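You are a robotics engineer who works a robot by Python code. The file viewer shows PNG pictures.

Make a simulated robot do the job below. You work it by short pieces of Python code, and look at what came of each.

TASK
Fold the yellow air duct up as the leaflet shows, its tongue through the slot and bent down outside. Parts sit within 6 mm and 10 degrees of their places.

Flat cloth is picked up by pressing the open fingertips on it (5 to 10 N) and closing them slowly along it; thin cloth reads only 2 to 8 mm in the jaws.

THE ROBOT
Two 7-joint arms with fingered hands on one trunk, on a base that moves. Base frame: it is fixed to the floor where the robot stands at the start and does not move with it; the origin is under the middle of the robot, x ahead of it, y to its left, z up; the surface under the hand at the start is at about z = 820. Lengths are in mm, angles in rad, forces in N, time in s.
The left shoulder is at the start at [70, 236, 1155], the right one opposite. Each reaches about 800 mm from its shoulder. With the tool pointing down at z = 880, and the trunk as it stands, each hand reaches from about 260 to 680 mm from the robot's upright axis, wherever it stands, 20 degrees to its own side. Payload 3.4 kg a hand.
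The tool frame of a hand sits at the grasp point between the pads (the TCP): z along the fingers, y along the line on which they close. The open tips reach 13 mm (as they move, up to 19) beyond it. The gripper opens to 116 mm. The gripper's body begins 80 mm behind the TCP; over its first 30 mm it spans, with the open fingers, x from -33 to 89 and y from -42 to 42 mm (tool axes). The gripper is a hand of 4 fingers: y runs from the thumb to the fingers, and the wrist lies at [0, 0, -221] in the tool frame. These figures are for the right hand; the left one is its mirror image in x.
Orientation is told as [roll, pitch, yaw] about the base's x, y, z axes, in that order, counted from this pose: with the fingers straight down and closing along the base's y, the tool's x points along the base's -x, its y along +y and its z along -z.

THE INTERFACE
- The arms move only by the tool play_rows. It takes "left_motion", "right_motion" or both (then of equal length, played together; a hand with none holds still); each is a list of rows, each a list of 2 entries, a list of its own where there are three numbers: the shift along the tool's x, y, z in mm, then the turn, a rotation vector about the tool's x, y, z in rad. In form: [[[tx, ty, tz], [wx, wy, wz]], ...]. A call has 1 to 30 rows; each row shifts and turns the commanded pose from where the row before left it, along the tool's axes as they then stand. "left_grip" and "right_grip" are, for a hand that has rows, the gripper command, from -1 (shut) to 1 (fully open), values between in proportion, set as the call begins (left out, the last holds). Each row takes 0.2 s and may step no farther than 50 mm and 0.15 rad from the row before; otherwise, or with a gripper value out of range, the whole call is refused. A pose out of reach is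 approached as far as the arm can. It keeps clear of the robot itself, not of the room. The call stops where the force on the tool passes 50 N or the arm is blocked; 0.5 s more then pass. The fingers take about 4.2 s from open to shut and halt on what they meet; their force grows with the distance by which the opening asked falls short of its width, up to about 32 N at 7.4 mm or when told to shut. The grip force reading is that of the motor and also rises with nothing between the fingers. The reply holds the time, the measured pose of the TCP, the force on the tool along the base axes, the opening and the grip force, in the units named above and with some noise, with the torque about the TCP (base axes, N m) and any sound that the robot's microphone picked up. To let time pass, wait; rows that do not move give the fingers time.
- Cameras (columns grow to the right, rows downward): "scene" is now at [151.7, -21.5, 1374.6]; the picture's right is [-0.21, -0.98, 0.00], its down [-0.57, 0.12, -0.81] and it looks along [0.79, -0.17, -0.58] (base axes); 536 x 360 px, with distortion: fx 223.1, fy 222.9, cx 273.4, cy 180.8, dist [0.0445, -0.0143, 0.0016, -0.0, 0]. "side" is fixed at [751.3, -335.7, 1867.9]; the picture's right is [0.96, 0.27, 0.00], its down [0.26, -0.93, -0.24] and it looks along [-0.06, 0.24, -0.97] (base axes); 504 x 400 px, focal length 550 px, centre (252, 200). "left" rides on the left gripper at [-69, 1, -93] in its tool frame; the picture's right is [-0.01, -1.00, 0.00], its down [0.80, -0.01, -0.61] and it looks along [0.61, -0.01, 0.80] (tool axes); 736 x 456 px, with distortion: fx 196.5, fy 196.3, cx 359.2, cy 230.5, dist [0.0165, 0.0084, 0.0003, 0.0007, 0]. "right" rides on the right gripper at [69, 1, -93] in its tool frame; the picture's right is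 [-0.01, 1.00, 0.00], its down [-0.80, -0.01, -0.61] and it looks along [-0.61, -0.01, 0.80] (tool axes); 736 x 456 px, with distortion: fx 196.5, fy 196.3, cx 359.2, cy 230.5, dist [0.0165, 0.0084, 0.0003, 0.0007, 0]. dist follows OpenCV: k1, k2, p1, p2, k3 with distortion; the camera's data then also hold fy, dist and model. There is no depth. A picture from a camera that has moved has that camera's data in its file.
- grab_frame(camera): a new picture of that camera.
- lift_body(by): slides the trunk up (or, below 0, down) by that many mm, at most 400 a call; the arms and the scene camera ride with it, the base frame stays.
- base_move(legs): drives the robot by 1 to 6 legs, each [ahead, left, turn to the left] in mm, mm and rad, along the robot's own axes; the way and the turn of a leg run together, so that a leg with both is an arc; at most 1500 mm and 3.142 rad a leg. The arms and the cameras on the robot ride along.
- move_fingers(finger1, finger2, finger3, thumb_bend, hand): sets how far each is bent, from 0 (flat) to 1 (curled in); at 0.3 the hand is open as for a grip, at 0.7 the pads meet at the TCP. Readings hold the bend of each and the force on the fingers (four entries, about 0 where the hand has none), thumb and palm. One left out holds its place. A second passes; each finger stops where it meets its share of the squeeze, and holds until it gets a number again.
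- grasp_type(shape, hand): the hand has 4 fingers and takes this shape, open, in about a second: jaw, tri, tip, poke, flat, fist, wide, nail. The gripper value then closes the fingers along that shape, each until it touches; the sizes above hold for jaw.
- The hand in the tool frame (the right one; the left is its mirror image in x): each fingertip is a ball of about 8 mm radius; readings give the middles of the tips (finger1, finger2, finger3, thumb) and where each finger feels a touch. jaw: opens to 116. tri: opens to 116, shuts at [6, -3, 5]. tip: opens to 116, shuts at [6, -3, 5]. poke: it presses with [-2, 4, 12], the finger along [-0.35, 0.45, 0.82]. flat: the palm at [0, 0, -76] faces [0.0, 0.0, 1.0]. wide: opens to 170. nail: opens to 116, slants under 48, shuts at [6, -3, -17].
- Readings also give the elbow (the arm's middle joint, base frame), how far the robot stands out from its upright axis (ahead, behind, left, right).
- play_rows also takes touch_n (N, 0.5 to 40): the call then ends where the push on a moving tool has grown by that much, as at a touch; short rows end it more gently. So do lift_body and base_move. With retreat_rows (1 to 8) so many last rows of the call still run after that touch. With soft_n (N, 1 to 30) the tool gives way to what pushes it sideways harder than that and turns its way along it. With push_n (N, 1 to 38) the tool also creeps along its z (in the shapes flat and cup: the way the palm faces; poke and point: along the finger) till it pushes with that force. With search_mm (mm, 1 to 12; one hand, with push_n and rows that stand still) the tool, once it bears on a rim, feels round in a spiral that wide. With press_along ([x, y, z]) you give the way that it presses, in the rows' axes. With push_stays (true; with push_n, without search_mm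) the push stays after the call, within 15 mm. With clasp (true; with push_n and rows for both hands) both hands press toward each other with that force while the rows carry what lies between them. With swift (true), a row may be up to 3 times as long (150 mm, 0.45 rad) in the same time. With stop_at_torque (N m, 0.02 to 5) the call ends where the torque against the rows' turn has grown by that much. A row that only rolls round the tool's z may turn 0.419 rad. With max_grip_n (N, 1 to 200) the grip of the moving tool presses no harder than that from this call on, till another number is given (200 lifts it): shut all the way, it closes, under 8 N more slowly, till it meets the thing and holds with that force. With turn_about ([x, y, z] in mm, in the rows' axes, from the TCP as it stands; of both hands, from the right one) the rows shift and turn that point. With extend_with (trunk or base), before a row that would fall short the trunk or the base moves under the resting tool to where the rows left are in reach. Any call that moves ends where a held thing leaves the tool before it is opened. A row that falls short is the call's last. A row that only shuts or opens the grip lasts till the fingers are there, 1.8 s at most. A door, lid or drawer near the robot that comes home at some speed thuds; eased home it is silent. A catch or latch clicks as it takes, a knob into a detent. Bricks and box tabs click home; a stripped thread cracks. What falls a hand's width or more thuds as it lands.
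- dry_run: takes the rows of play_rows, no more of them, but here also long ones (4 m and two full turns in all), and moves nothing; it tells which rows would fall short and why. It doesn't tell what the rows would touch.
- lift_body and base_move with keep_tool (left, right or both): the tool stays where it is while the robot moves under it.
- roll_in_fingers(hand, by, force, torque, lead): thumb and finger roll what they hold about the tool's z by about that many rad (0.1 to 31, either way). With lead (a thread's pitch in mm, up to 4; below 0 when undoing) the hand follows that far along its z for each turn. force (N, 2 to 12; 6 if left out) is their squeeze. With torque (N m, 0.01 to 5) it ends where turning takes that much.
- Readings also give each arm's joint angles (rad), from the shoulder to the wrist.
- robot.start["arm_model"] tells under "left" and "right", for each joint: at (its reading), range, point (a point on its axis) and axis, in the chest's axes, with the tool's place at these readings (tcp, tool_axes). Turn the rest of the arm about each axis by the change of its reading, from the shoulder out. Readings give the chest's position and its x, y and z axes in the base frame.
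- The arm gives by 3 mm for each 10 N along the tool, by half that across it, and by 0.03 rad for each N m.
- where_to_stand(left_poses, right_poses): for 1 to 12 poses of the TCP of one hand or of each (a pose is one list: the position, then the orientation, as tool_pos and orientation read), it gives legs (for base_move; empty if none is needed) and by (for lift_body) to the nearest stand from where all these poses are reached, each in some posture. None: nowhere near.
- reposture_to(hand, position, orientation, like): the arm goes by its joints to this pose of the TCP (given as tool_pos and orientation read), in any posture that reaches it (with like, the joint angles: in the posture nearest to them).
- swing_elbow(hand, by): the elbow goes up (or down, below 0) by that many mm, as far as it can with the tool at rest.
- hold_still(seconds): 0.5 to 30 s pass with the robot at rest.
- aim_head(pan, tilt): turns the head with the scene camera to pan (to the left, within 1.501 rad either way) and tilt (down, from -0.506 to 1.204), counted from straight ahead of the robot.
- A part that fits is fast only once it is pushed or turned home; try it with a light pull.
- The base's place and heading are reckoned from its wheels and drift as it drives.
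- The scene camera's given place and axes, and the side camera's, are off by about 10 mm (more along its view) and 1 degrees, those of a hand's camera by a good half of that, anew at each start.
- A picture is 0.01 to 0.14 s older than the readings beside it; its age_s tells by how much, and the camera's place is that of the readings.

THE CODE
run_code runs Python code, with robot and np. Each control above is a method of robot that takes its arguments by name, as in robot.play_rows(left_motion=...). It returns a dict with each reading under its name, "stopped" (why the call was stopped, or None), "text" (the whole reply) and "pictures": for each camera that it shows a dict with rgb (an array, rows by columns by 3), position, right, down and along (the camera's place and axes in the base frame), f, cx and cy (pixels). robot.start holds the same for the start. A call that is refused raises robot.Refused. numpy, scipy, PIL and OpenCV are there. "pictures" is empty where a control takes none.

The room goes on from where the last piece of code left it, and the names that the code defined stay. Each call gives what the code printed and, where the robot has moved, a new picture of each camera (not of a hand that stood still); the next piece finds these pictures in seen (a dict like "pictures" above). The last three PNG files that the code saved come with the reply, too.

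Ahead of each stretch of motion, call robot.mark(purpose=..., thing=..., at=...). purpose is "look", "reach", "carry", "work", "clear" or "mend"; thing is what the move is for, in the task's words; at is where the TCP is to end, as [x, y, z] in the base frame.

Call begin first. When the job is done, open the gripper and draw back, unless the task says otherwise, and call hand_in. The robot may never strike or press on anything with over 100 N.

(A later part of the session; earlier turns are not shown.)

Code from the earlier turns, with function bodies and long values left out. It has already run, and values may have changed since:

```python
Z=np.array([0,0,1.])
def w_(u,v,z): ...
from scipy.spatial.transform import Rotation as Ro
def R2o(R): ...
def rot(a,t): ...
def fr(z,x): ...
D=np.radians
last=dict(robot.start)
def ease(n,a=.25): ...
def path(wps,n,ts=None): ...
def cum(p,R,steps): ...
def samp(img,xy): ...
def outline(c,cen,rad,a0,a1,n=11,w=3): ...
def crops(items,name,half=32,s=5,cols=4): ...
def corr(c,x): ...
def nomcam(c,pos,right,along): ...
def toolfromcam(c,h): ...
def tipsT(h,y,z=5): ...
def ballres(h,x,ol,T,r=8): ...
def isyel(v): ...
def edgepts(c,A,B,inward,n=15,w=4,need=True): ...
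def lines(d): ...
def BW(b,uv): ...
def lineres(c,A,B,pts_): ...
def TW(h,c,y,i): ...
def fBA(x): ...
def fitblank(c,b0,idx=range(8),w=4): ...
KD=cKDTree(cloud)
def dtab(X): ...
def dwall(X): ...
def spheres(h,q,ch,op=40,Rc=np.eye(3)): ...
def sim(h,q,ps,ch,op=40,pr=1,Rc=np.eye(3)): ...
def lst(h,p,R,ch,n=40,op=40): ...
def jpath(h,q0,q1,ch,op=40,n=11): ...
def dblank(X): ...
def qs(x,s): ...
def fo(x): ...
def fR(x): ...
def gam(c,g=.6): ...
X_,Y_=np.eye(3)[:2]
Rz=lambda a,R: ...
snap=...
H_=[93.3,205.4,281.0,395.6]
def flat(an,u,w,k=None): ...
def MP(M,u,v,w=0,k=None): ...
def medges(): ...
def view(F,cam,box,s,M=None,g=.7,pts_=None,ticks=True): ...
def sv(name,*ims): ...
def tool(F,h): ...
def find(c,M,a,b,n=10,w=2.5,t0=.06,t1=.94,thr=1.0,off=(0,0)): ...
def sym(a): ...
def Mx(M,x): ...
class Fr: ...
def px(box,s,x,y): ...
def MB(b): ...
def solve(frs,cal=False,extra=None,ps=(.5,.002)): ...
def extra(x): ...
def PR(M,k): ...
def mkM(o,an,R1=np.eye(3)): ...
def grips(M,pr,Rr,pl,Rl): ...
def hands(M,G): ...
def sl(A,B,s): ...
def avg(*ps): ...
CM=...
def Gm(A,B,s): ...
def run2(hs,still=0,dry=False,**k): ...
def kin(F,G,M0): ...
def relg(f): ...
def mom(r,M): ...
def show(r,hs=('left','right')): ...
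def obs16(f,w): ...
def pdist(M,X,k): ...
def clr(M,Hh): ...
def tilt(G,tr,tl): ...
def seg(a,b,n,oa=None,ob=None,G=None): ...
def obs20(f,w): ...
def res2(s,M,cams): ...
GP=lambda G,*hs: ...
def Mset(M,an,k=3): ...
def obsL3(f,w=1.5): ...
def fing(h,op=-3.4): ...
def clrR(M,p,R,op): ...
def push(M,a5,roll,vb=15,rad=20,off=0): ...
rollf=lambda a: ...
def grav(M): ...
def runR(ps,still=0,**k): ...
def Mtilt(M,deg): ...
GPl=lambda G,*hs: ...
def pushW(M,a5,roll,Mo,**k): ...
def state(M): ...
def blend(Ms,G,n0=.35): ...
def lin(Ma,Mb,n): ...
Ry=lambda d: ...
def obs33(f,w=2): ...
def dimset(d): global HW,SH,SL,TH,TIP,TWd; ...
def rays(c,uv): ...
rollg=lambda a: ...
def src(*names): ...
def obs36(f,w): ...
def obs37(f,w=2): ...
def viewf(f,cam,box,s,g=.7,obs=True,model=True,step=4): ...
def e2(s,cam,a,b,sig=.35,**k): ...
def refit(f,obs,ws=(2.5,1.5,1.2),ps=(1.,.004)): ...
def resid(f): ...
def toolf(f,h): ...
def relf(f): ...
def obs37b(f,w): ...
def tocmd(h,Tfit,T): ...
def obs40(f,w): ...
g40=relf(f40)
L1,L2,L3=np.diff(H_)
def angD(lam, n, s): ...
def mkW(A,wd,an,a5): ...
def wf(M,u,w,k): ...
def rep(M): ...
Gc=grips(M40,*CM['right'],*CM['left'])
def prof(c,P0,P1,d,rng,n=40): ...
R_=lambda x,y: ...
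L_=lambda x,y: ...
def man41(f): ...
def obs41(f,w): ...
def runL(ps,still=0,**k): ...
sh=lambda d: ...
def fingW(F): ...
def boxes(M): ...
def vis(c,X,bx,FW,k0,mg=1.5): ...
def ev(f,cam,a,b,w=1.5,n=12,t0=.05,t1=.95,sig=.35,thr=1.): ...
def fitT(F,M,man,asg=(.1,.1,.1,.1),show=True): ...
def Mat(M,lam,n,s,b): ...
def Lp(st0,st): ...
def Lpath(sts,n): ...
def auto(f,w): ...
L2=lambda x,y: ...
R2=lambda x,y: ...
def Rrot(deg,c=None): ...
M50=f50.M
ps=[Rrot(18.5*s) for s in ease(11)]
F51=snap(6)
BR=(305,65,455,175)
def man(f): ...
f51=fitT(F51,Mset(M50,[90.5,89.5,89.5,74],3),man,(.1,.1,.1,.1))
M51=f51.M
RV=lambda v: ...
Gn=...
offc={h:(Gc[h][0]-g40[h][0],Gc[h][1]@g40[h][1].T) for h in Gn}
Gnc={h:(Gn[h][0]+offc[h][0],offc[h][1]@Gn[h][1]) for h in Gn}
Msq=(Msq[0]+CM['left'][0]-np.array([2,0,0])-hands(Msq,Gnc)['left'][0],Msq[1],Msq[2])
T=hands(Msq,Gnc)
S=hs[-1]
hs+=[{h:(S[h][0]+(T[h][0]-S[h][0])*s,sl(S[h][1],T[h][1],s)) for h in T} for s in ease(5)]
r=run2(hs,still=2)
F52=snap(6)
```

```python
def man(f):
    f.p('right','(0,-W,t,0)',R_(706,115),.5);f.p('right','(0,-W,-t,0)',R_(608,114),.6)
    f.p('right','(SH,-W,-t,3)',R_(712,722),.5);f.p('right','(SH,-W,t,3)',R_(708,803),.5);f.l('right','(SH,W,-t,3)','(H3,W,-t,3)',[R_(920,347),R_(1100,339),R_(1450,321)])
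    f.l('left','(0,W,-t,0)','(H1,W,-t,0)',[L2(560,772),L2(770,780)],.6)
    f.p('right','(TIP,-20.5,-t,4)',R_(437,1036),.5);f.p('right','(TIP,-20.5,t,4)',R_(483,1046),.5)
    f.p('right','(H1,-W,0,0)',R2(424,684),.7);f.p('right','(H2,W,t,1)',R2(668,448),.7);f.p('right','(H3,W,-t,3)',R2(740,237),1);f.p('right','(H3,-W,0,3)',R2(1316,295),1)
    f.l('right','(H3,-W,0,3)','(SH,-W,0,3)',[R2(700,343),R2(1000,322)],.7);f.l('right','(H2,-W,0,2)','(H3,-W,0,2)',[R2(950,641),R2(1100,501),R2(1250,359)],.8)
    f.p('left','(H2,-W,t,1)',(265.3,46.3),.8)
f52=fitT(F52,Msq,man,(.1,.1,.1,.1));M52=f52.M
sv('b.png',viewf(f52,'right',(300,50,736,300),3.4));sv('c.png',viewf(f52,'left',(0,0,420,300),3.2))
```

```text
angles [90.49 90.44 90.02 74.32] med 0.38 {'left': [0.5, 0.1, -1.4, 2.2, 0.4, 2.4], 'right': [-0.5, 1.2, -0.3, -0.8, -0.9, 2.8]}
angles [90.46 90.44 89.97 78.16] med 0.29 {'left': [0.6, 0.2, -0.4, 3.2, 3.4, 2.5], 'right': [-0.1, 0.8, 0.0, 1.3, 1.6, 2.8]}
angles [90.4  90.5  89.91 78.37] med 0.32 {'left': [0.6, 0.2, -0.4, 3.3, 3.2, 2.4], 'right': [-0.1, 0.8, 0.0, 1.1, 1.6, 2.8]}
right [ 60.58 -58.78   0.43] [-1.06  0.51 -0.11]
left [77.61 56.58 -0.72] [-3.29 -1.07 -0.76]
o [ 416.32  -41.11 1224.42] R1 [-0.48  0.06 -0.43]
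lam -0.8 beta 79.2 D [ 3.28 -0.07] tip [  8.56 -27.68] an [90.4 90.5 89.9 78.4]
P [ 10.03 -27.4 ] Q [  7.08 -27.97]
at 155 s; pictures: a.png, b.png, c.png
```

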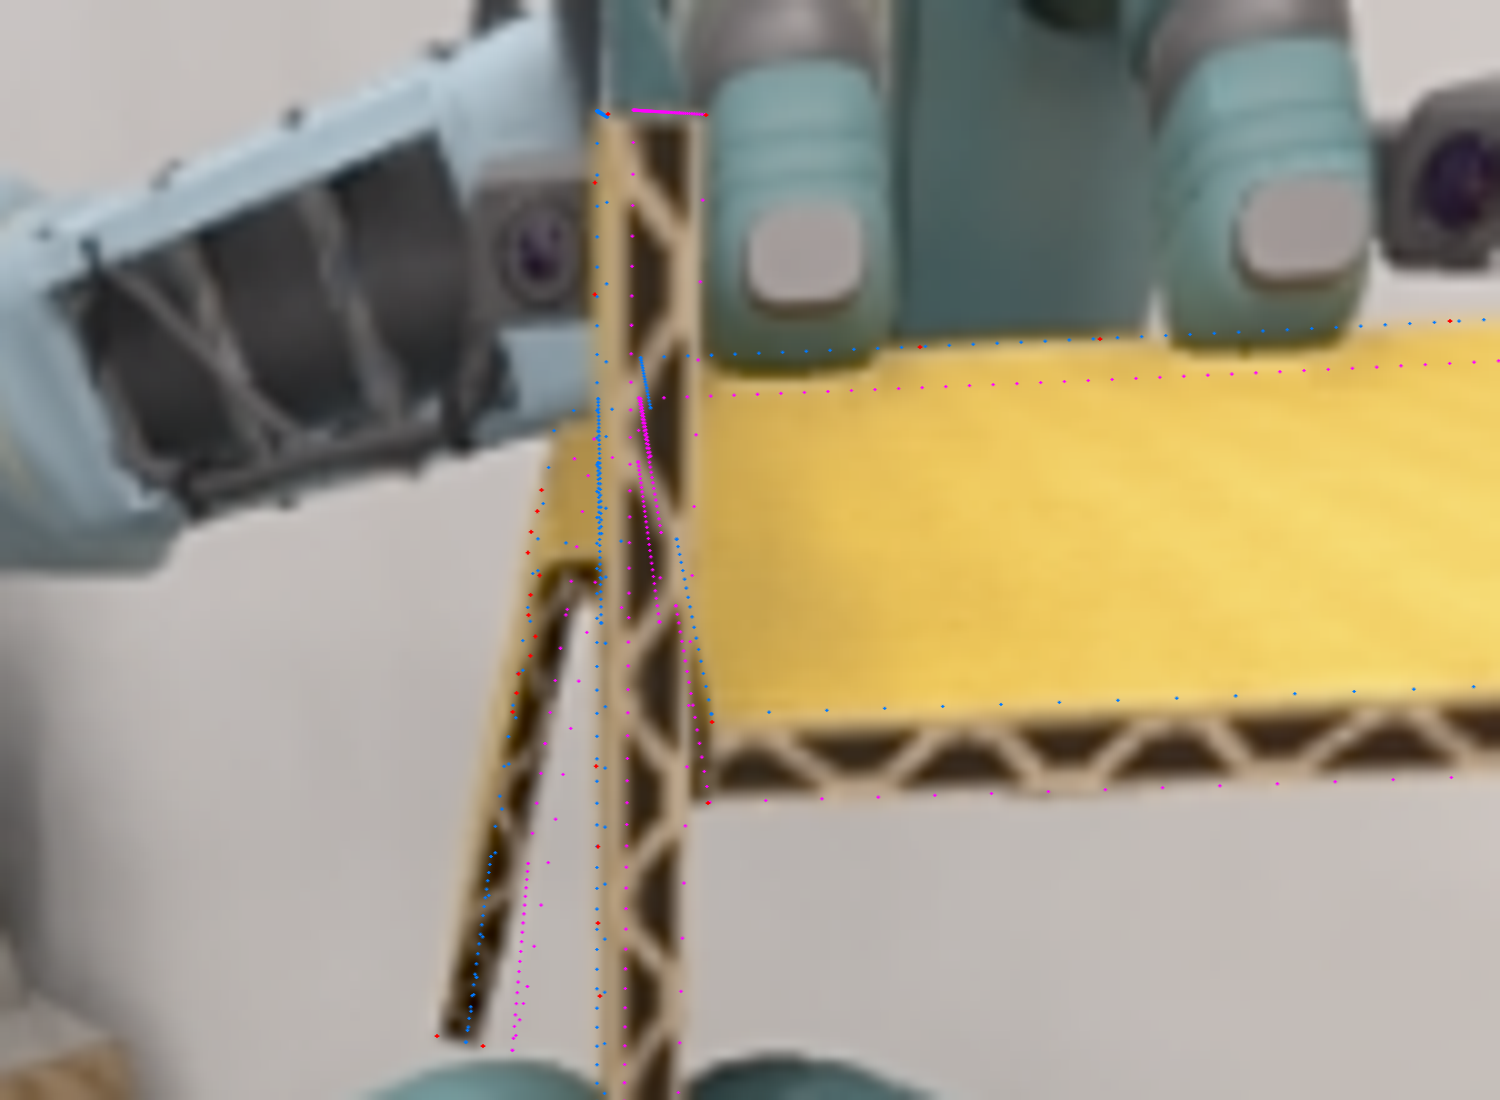

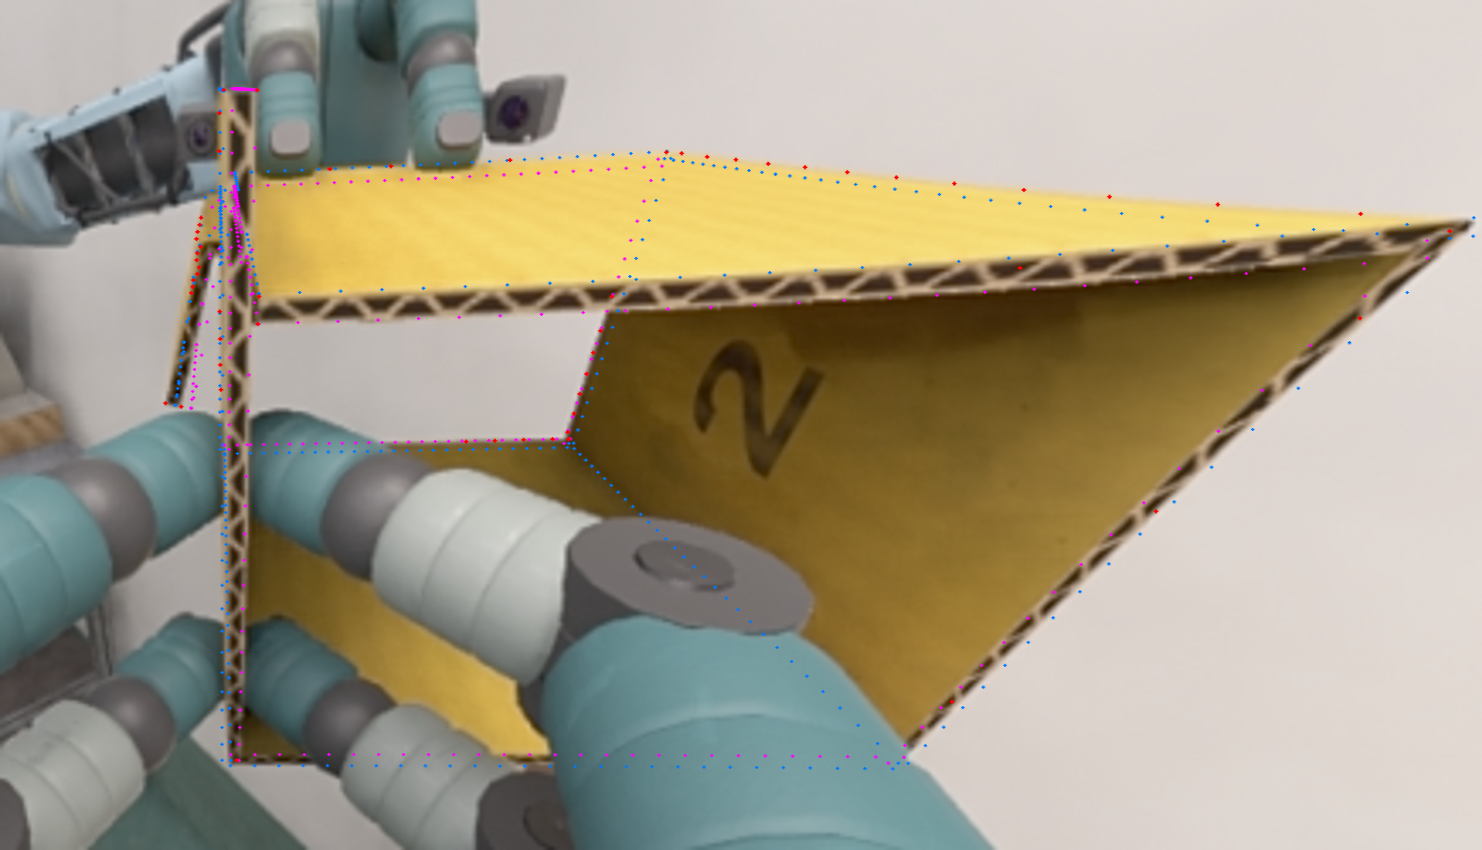

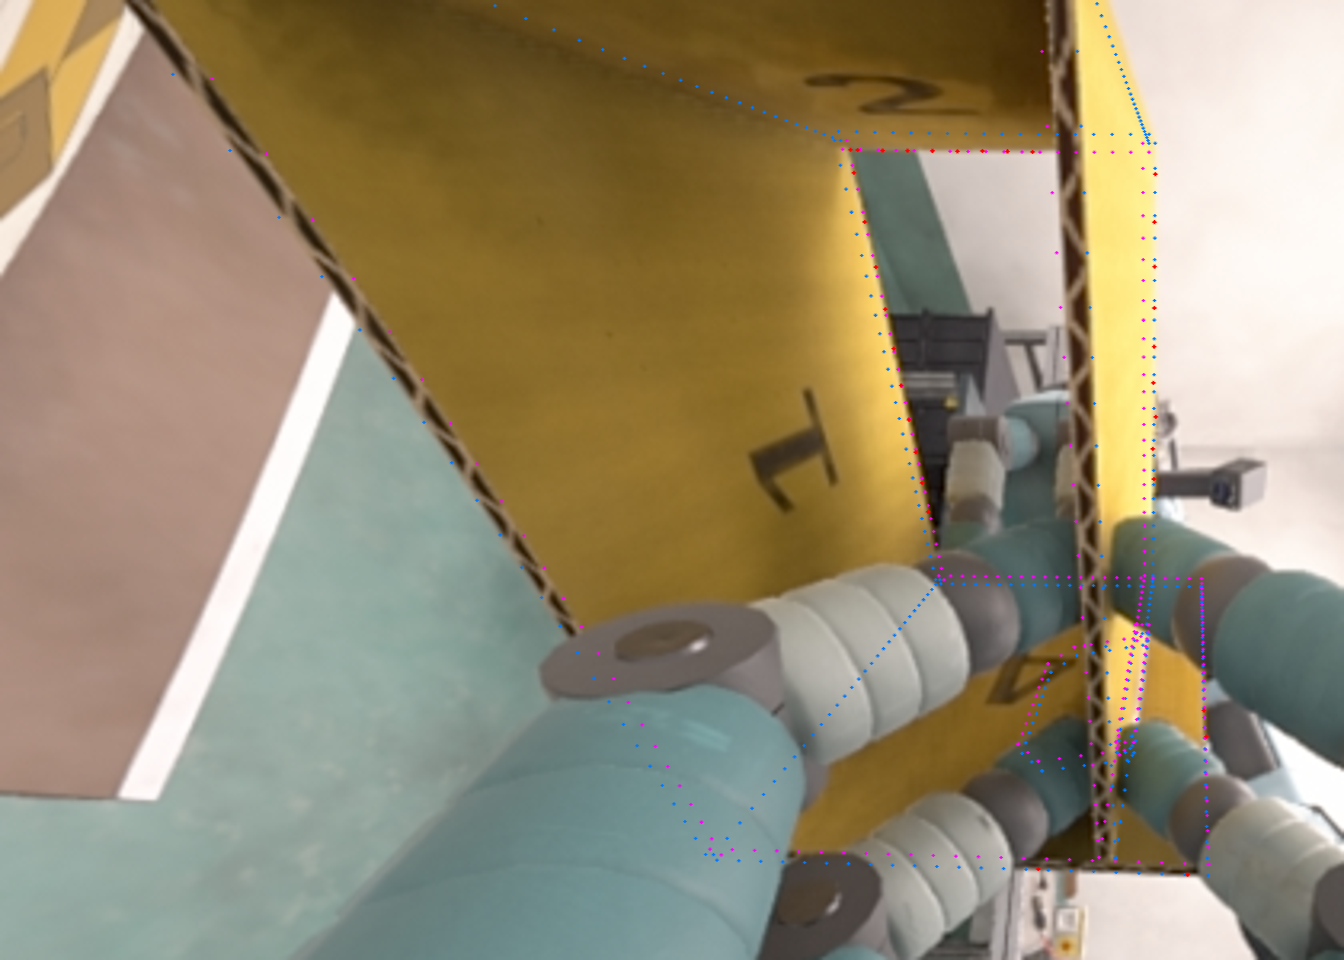

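```python
M52=(M52[0],M52[1],np.r_[M52[2][:3],D(74.3)])
Tf=toolf(f52,'right');Gp=lambda u,v,w:tocmd('right',Tf,(MP(M52,u,v,w,0),M52[1]@fr(Y_,-X_)))
ps=[CM['right']]*2+path([CM['right'],Gp(58,-50,-1),Gp(57,-34,-1.2),Gp(57,-17,-1.2)],8)
for p,R in ps: print(p.round(1),clrR(M52,p+Tf[0]-CM['right'][0],R,34).round(1))
robot.mark(purpose='reach',thing='tongue of the yellow air duct',at=ps[-1][0].tolist())
r=runR(ps,right_grip=34/58-1)
F53=snap(4)
sv('a.png',view(F53,'right',(200,0,736,400),2.5,M52));sv('b.png',view(F53,'left',(200,20,420,300),3.5,M52))
```

```text
[ 416.   -98.7 1255.7] [15.2  2.8 56.4 13.6 21.8]
[ 416.   -98.7 1255.7] [15.2  2.8 56.4 13.6 21.8]
[ 415.6  -97.  1256.3] [15.4  3.4 56.3 12.9 20.5]
[ 414.7  -92.  1257.9] [14.4  4.9 56.  10.9 16.9]
[ 414.5  -85.1 1258.6] [14.   5.6 54.7  9.7 12.2]
[ 414.4  -78.1 1259.1] [13.9  5.6 53.3  8.9  8.9]
[ 414.4  -71.  1259.1] [13.8  3.8 52.6  7.   8. ]
[ 414.4  -63.9 1259.1] [13.8  3.8 52.7  6.9  8.1]
[ 414.4  -58.7 1259.1] [13.7  3.7 52.7  6.9  8.1]
[ 414.4  -56.9 1259.1] [13.7  3.7 52.7  6.9  8.1]
[7.09 0.01] every row is in reach
t 158.1 stopped None chest [1.8, -0.2, 1421.2]
  * right joints allow a turn about the tool's z of [0.698, -6.283]
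r tool_pos=[413.7, -57.2, 1259.8] orientation=[0.541, 1.564, -1.029] contact_force=[0.4, -0.7, 0.6] torque=[0.01, -0.04, -0.01] opening=32.5 finger forces=[0.0, 0.0, 0.0, 0.0, 0.0, 0.1] joint angles=[0.749, 1.098, -1.121, 1.92, -0.284, 0.808, 2.92] elbow=[179.0, -467.1, 1322.2]
off [-0.68 -0.31  0.74]
at 158 s; pictures: scene, right, side, a.png, b.png
```

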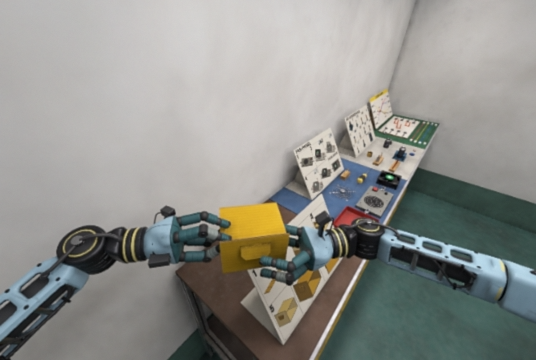

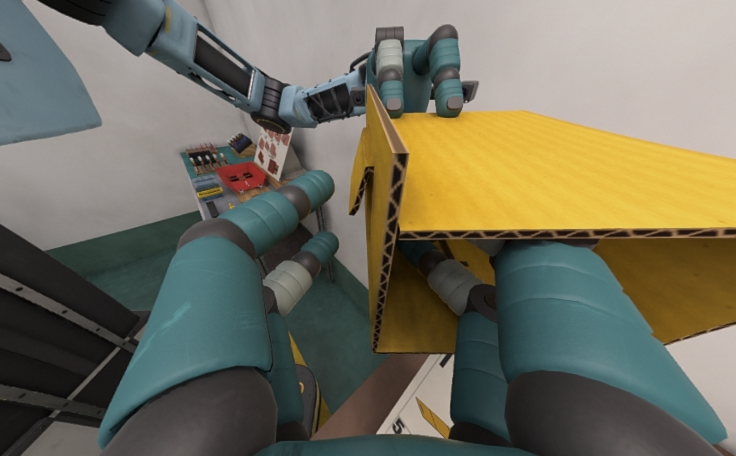

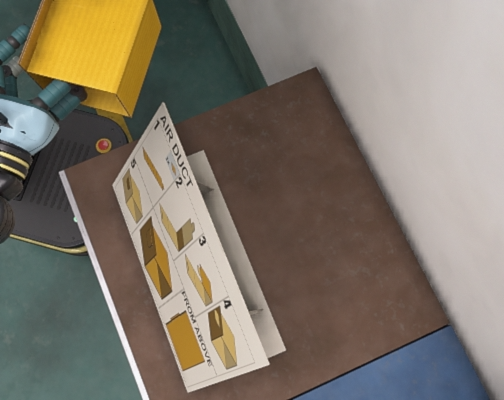

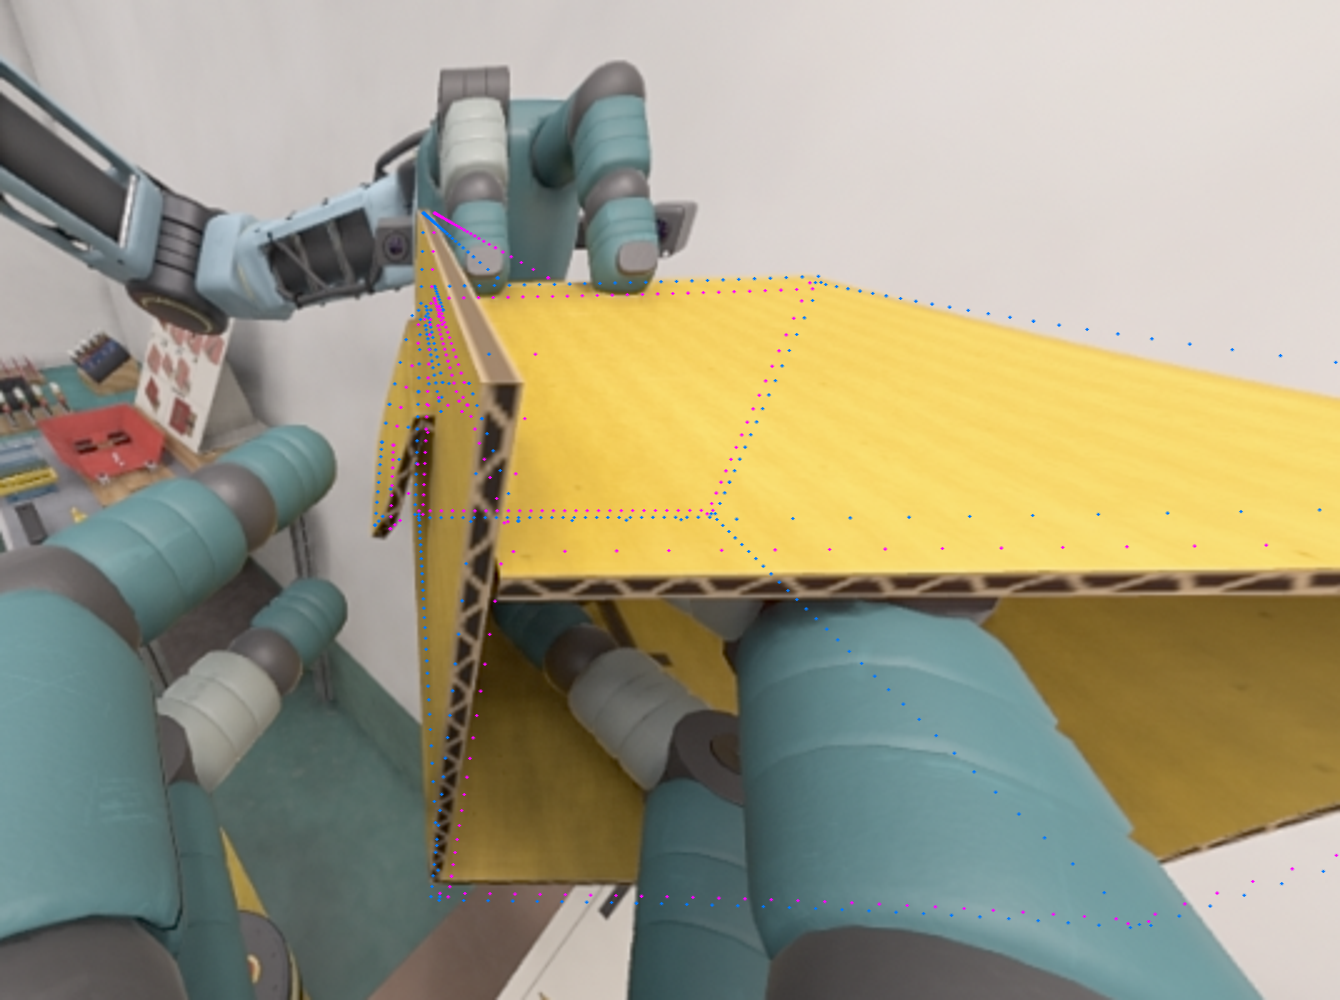

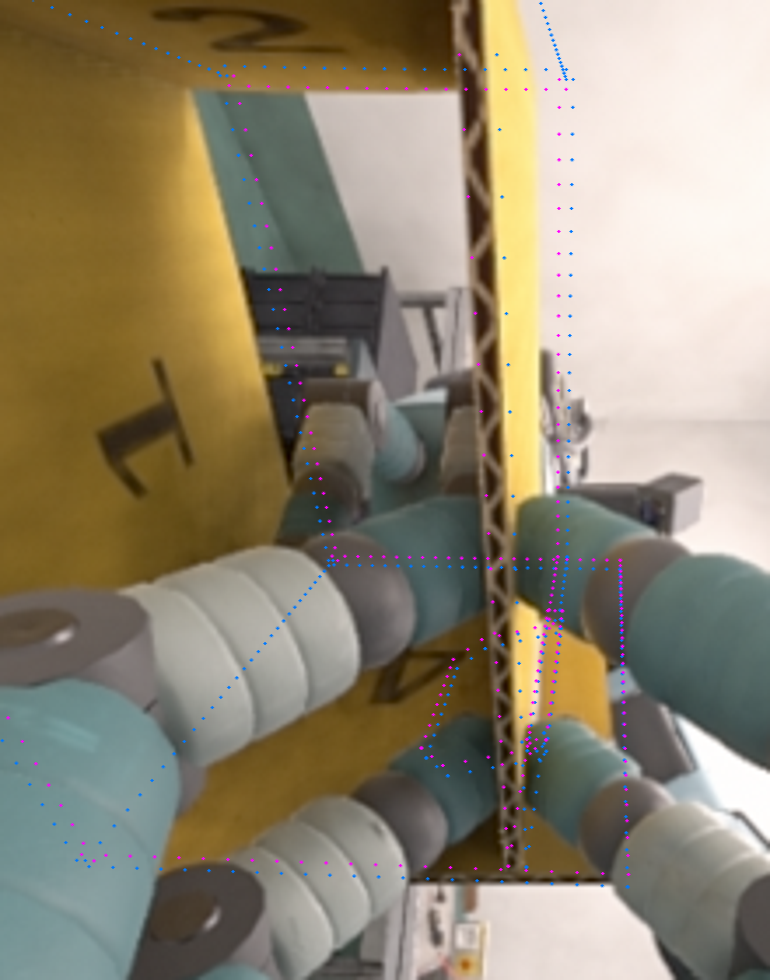

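```python
ps=[(CM['right'][0]+np.array([.3,0,-2.])*s,CM['right'][1]) for s in (.5,1)]
robot.mark(purpose='work',thing='bend the tongue down outside',at=ps[-1][0].tolist())
r=runR(ps,still=7,right_grip=-1,max_grip_n=18)
print(r['right_fingertips'],r['right_touch'])
F54=snap(4)
sv('a.png',view(F54,'right',(290,70,470,300),5));sv('b.png',view(F54,'left',(200,20,420,300),3.5,M52))
```

```text
[1.01 0.  ] every row is in reach
t 160.3 stopped None chest [1.8, -0.2, 1421.1]
  * left_mean force [0.21, -0.32, 0.05]
  * right_mean force [-0.04, 0.25, 0.19]
  * right joints allow a turn about the tool's z of [0.698, -6.283]
r tool_pos=[413.7, -56.4, 1258.4] orientation=[0.935, 1.562, -0.635] contact_force=[0.2, 0.6, 0.6] torque=[0.01, -0.04, 0.04] opening=1.2 finger forces=[15.9, 16.1, 13.8, 0.0, 18.0, 0.0] joint angles=[0.745, 1.093, -1.122, 1.915, -0.284, 0.81, 2.911] elbow=[181.1, -467.8, 1323.9]
off [-0.98  0.49  1.34]
[[19.8, 8.3, 3.6], [-18.6, 7.7, 3.4], [-19.0, -4.9, 3.5], [18.5, -8.0, 3.8]] [[18.8, 3.0, 3.6], [-19.6, 2.7, 3.8], [-18.9, 0.2, 3.8], [19.2, -2.8, 3.9]]
at 160 s; pictures: scene, right, side, a.png, b.png
```

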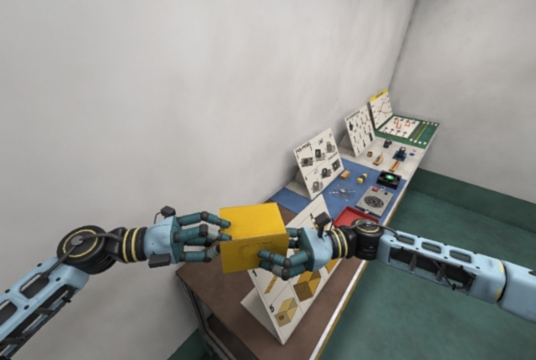

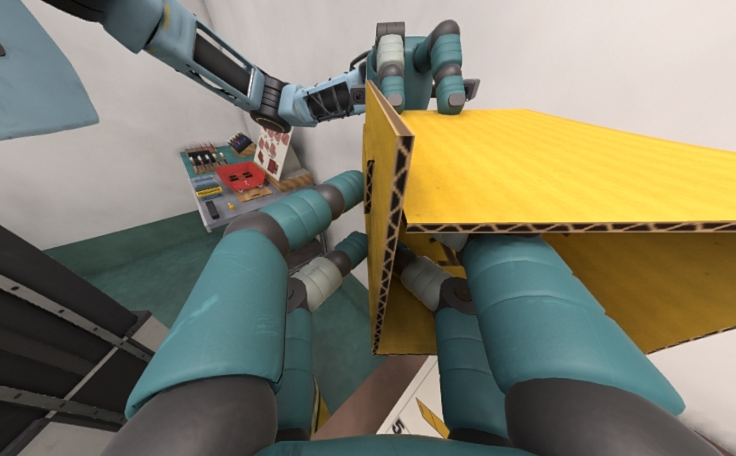

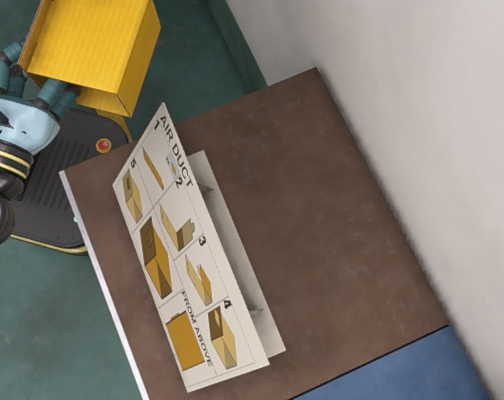

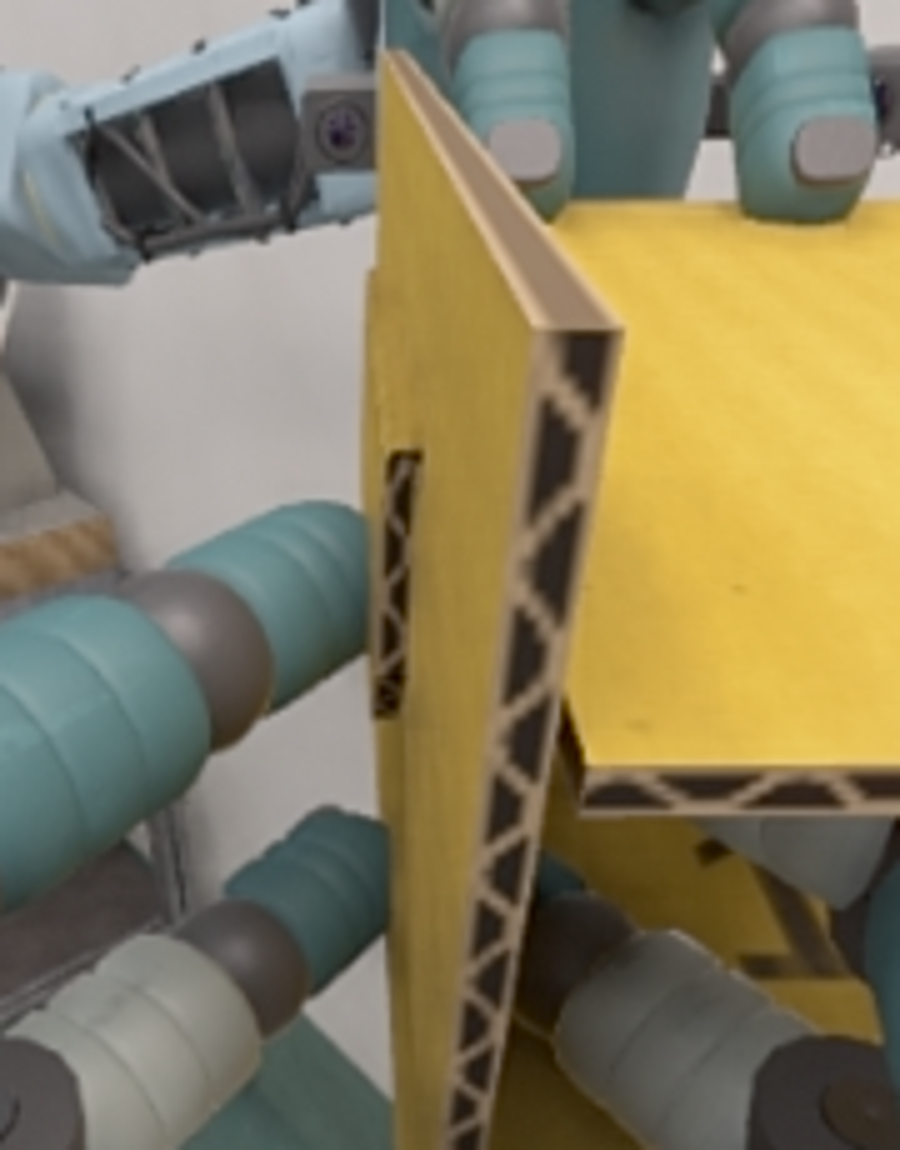

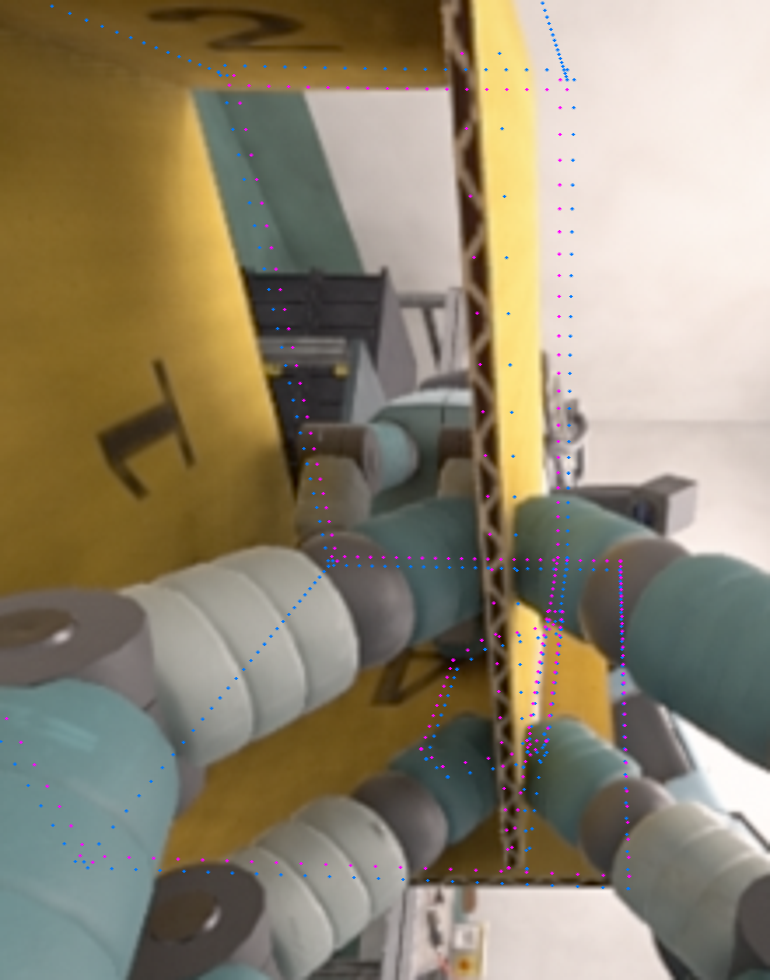

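```python
p0,R0=CM['right']
ps=[CM['right']]*2+path([CM['right'],(p0+[0,-35,-1.5],R0),(p0+[-2,-85,-2],R0)],8)
robot.mark(purpose='clear',thing='yellow air duct',at=ps[-1][0].tolist())
r=runR(ps,right_grip=30/58-1)
F55=snap(6)
sv('a.png',view(F55,'right',(320,50,680,280),4.1));sv('b.png',view(F55,'right',(345,70,405,170),11))
```

```text
[14.18  0.  ] every row is in reach
t 163.6 stopped None chest [1.7, -0.7, 1421.1]
  * right joints allow a turn about the tool's z of [0.175, -6.283]
r tool_pos=[411.9, -141.0, 1256.2] orientation=[0.239, 1.566, -1.332] contact_force=[0.0, 0.2, 0.3] torque=[0.0, 0.0, -0.03] opening=30.9 finger forces=[0.0, 0.0, 0.1, 0.0, 0.0, 0.0] joint angles=[0.686, 1.267, -1.068, 1.831, -0.173, 1.045, 2.824] elbow=[146.3, -490.0, 1346.6]
off [-0.78  0.89  1.14]
at 164 s; pictures: scene, right, side, a.png, b.png
```

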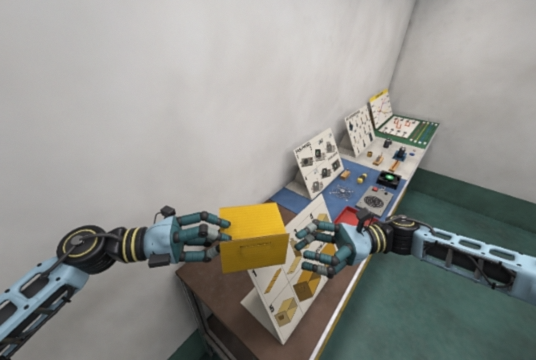

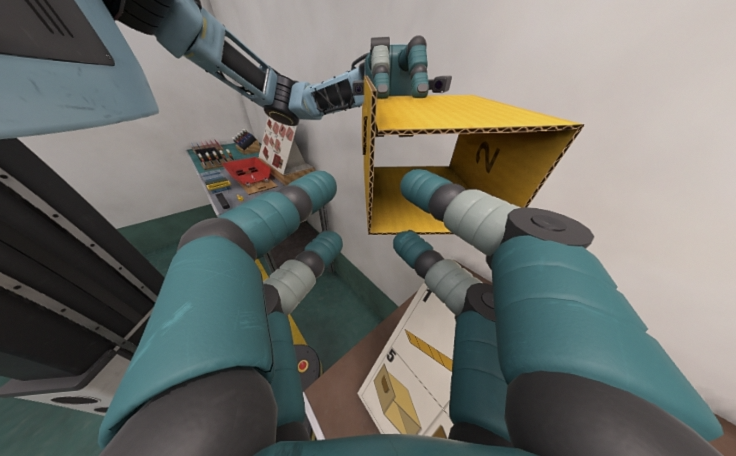

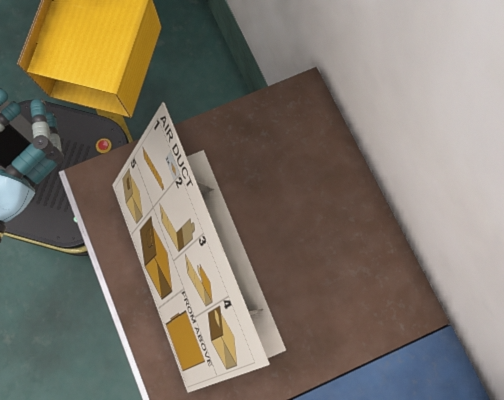

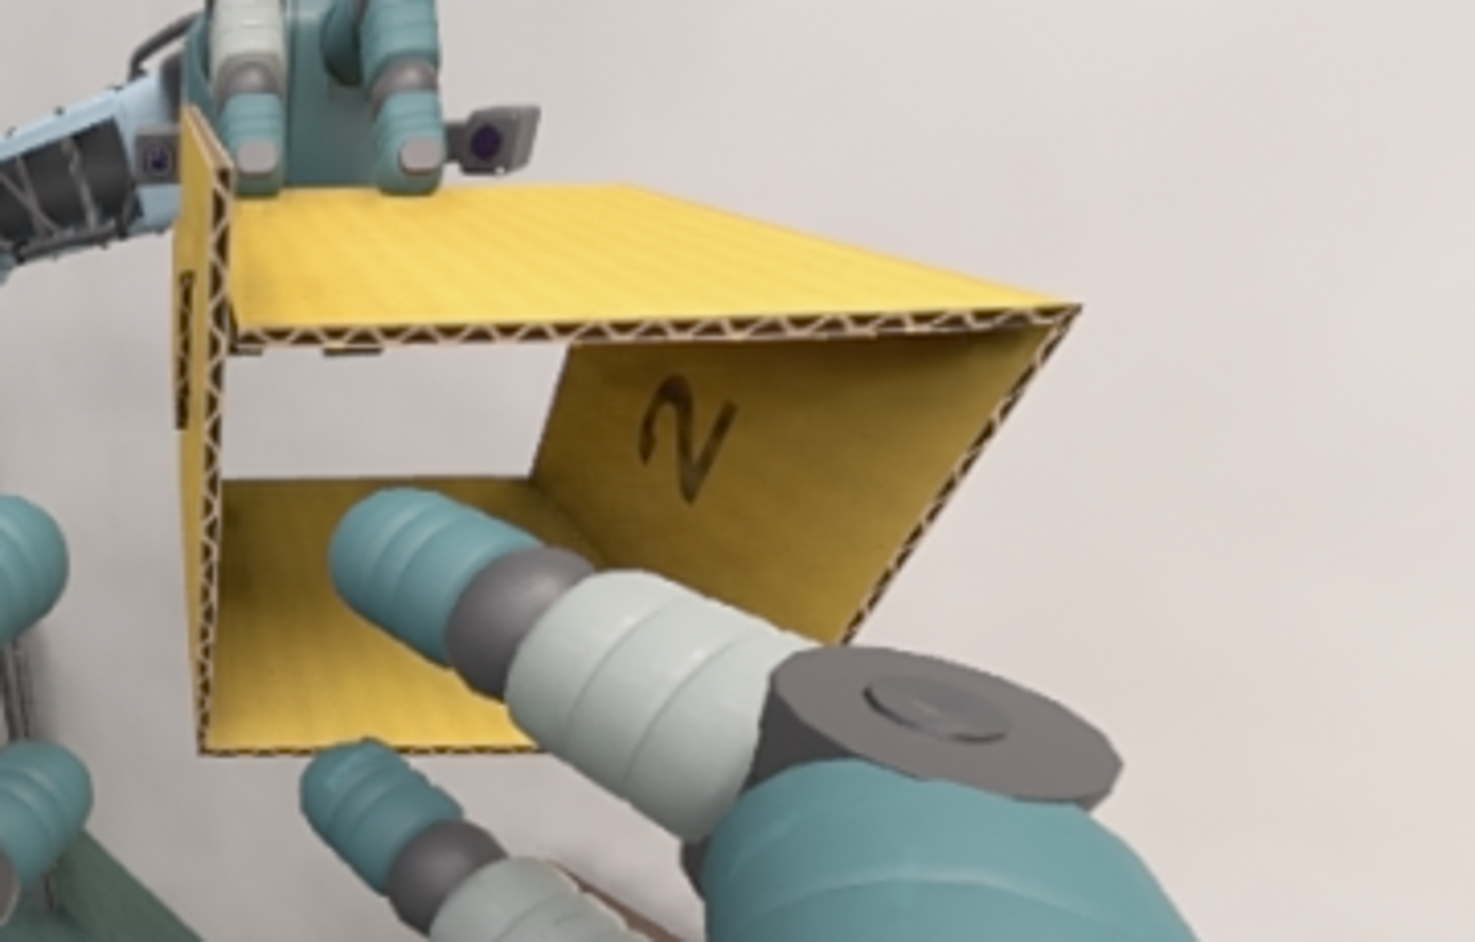

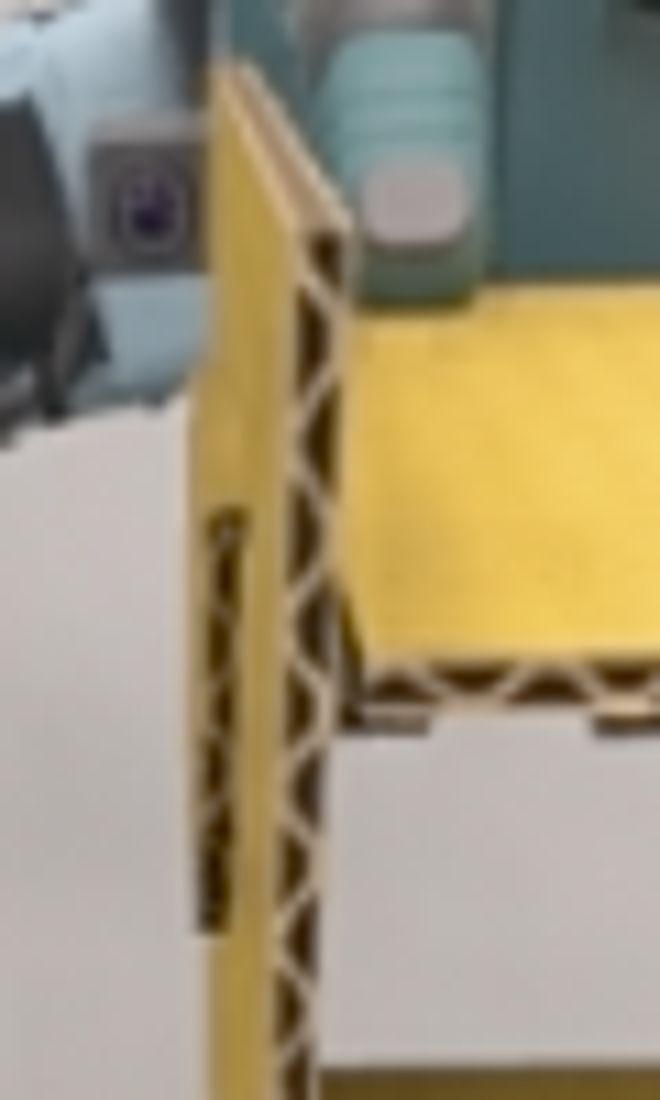

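```python
R3_=lambda x,y:px((320,50),4.1,x,y);R4_=lambda x,y:px((345,70),11,x,y)
def auto(f,w):
    for a,b_2 in [('(H3,-W,-t,3)','(SH,-W,-t,3)'),('(H1,-W,t,1)','(H2,-W,t,1)'),('(0,W,t,0)','(0,-W,t,0)'),('(H2,-W,t,2)','(H3,-W,t,2)')]: ev(f,'left',a,b_2,w)
    for a,b_2 in [('(H3,W,-t,3)','(H3,-W,-t,3)'),('(H1,W,t,1)','(H2,W,t,1)'),('(H2,W,t,2)','(H3,W,t,2)'),('(0,W,-t,0)','(H1,W,-t,0)')]: ev(f,'right',a,b_2,w)
def man(f):
    f.p('right','(0,-W,t,0)',R4_(358,226),.5);f.p('right','(0,-W,-t,0)',R4_(295,226),.5);f.p('right','(0,W,0,0)',R4_(232,62),.5)
    f.p('right','(SH,-W,-t,3)',R4_(366,657),.5);f.p('right','(TIP,-20.5,0,4)',R4_(210,936),.4)
    f.p('right','(H1,-W,0,0)',R3_(205,750),.6);f.p('right','(H2,W,t,1)',R3_(529,476),.6);f.p('right','(H3,W,-t,3)',R3_(630,183),.8);f.p('right','(H3,-W,0,3)',R3_(1070,311),.8)
    f.l('right','(H2,-W,0,2)','(H3,-W,0,2)',[R3_(860,620),R3_(950,488)],.7);f.p('left','(H2,-W,t,1)',(254.3,45.3),1.5)
f55=fitT(F55,Mtilt((M52[0],M52[1],D(np.array([90,90,90,90.]))),-2.5),man,(.1,.1,.1,.1),show=False);M55=f55.M
sv('a.png',viewf(f55,'right',(320,50,680,280),4.1))
GL=grips(M55,*CM['right'],*CM['left'])
U3=w_(1,0,820)-w_(0,0,820);V3=w_(0,1,820)-w_(0,0,820)
R1=np.stack([V3,-U3,Z],1);print(np.linalg.det(R1))
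Mend=mkM(w_(135,3.5-L1/2,821.5),np.degrees(M55[2]),R1);Tend=hands(Mend,GL)['left'];print(Tend[0],R2o(Tend[1]),robot.start['chest position'])
DZ=300;ch=np.array(last['chest position'])
Tup=(Tend[0]+Z*(DZ+20),Tend[1])
pl=path([CM['left'],((CM['left'][0]+Tup[0])/2+[0,15,18],sl(CM['left'][1],Tup[1],.5)),Tup],12)
Ql=sim('left',last['left_joint angles'],pl,ch,0,4)
for dz in (0,150,300): X,r_=spheres('left',Ql[-1],ch-Z*dz,0);print(dz,'tab %d leaf %d wall %d'%((dtab(X)-r_).min(),(KD.query(X)[0]-r_).min(),(dwall(X)-r_).min()))
sim('left',Ql[-1],[Tend,(Tend[0]-U3*50,Tend[1]),(Tend[0]-U3*130+Z*40,Tend[1])],ch-Z*DZ,30,1)
Xd=np.array([MP(M55,u,v) for u in np.linspace(0,420,80) for v in np.linspace(-65,65,12)]);Xl=(Xd-CM['left'][0])@CM['left'][1]
print('duct-leaflet',[int(KD.query(p+Xl@R.T)[0].min()) for p,R in pl+[(Tend[0]+Z*d,Tend[1]) for d in range(300,-1,-50)]])
Tp=(np.array([330,-235,1290.]),rot(Z,D(-25))@CM['right'][1])
pr_=path([CM['right'],Tp],12);Qr=sim('right',last['right_joint angles'],pr_,ch,30,4)
for dz in (0,150,300): X,r_=spheres('right',Qr[-1],ch-Z*dz,30);print(dz,'tab %d leaf %d wall %d'%((dtab(X)-r_).min(),(KD.query(X)[0]-r_).min(),(dwall(X)-r_).min()))
hs=[{'left':a,'right':b} for a,b in zip(pl,pr_)];run2(hs,dry=True)
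```

```text
angles [89.86 90.58 90.08 87.97] med 0.27 {'left': [-0.2, -0.5, -0.6, 2.6, -1.2, 0.2], 'right': [-0.8, -0.1, -0.2, 0.2, -1.3, -0.0]}
angles [89.9  90.59 89.98 88.32] med 0.39 {'left': [-0.2, -0.0, -0.3, 3.7, 1.7, 2.4], 'right': [-0.2, 0.0, -0.3, 4.3, 1.4, 2.2]}
angles [89.92 90.37 90.22 88.03] med 0.45 {'left': [-0.2, 0.0, -0.1, 2.6, -0.0, 2.8], 'right': [-0.1, -0.1, -0.2, 2.7, 0.5, 3.1]}
right [  53.62 -102.49   -2.55] [ 0.36 -0.48 -2.53]
left [77.29 55.68 -1.5 ] [-0.74 -1.37 -0.29]
o [ 415.45  -37.41 1220.11] R1 [2.32 0.52 0.08]
lam -0.5 beta 88.5 D [ 2.47 -0.39] tip [  3.19 -28.49] an [89.9 90.4 90.2 88. ]
P [  4.69 -28.45] Q [  1.69 -28.53]
0.5621132069587176
[664.88  23.98 898.43] [-1.55 -0.    1.12] [1.9, 0.8, 1155.7]
0 [ 0.59  0.78 -0.7   1.84 -0.86  0.88 -1.27] err 0.000 elb [ 203.  414. 1262.] tab 423 leaf 180 wall 183
4 [ 0.58  0.8  -0.75  1.86 -1.04  0.45 -1.13] err 0.000 elb [ 198.  419. 1262.] tab 407 leaf 162 wall 182
8 [ 1.16  0.73 -1.6   1.69 -0.84 -0.44 -1.02] err 0.000 elb [ 274.  396. 1333.] tab 366 leaf 129 wall 156
11 [ 1.15  0.55 -1.62  1.52 -0.72 -0.63 -1.11] err 0.000 elb [ 294.  354. 1318.] tab 342 leaf 121 wall 154
0 tab 342 leaf 121 wall 154
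150 tab 192 leaf 49 wall 154
300 tab 42 leaf 30 wall 154
0 [ 1.1   0.53 -1.62  1.47 -0.8  -0.62 -1.06] err 0.000 elb [ 292.  348. 1008.] tab 16 leaf 27 wall 154
1 [ 1.08  0.7  -1.63  1.65 -0.84 -0.65 -1.04] err 0.000 elb [ 268.  390. 1013.] tab 16 leaf 59 wall 151
2 [ 1.11  1.03 -1.63  1.98 -0.81 -0.63 -1.07] err 0.000 elb [ 217.  455. 1047.] tab 61 leaf 109 wall 148
duct-leaflet [133, 131, 127, 123, 118, 113, 116, 116, 115, 117, 119, 120, 123, 114, 107, 100, 92, 85, 78]
0 [ 0.68  1.26 -1.07  1.82 -0.17  1.05  2.82] err 0.000 elb [ 147. -490. 1348.] tab 388 leaf 197 wall 472
4 [ 0.55  1.56 -1.05  2.04  0.09  0.95  2.59] err 0.000 elb [  95. -510. 1405.] tab 403 leaf 241 wall 519
8 [ 0.52  1.9  -1.2   2.23  0.42  0.97  2.26] err 0.000 elb [  45. -504. 1482.] tab 429 leaf 295 wall 577
11 [ 0.54  2.01 -1.29  2.29  0.49  1.    2.17] err 0.000 elb [  28. -495. 1505.] tab 439 leaf 316 wall 599
0 tab 439 leaf 316 wall 599
150 tab 291 leaf 239 wall 599
300 tab 143 leaf 163 wall 599
{'left_motion': array([27.81,  0.12]), 'right_motion': array([14.37,  0.05])}
every row is in reach
at 164 s; pictures: scene, side, a.png
```

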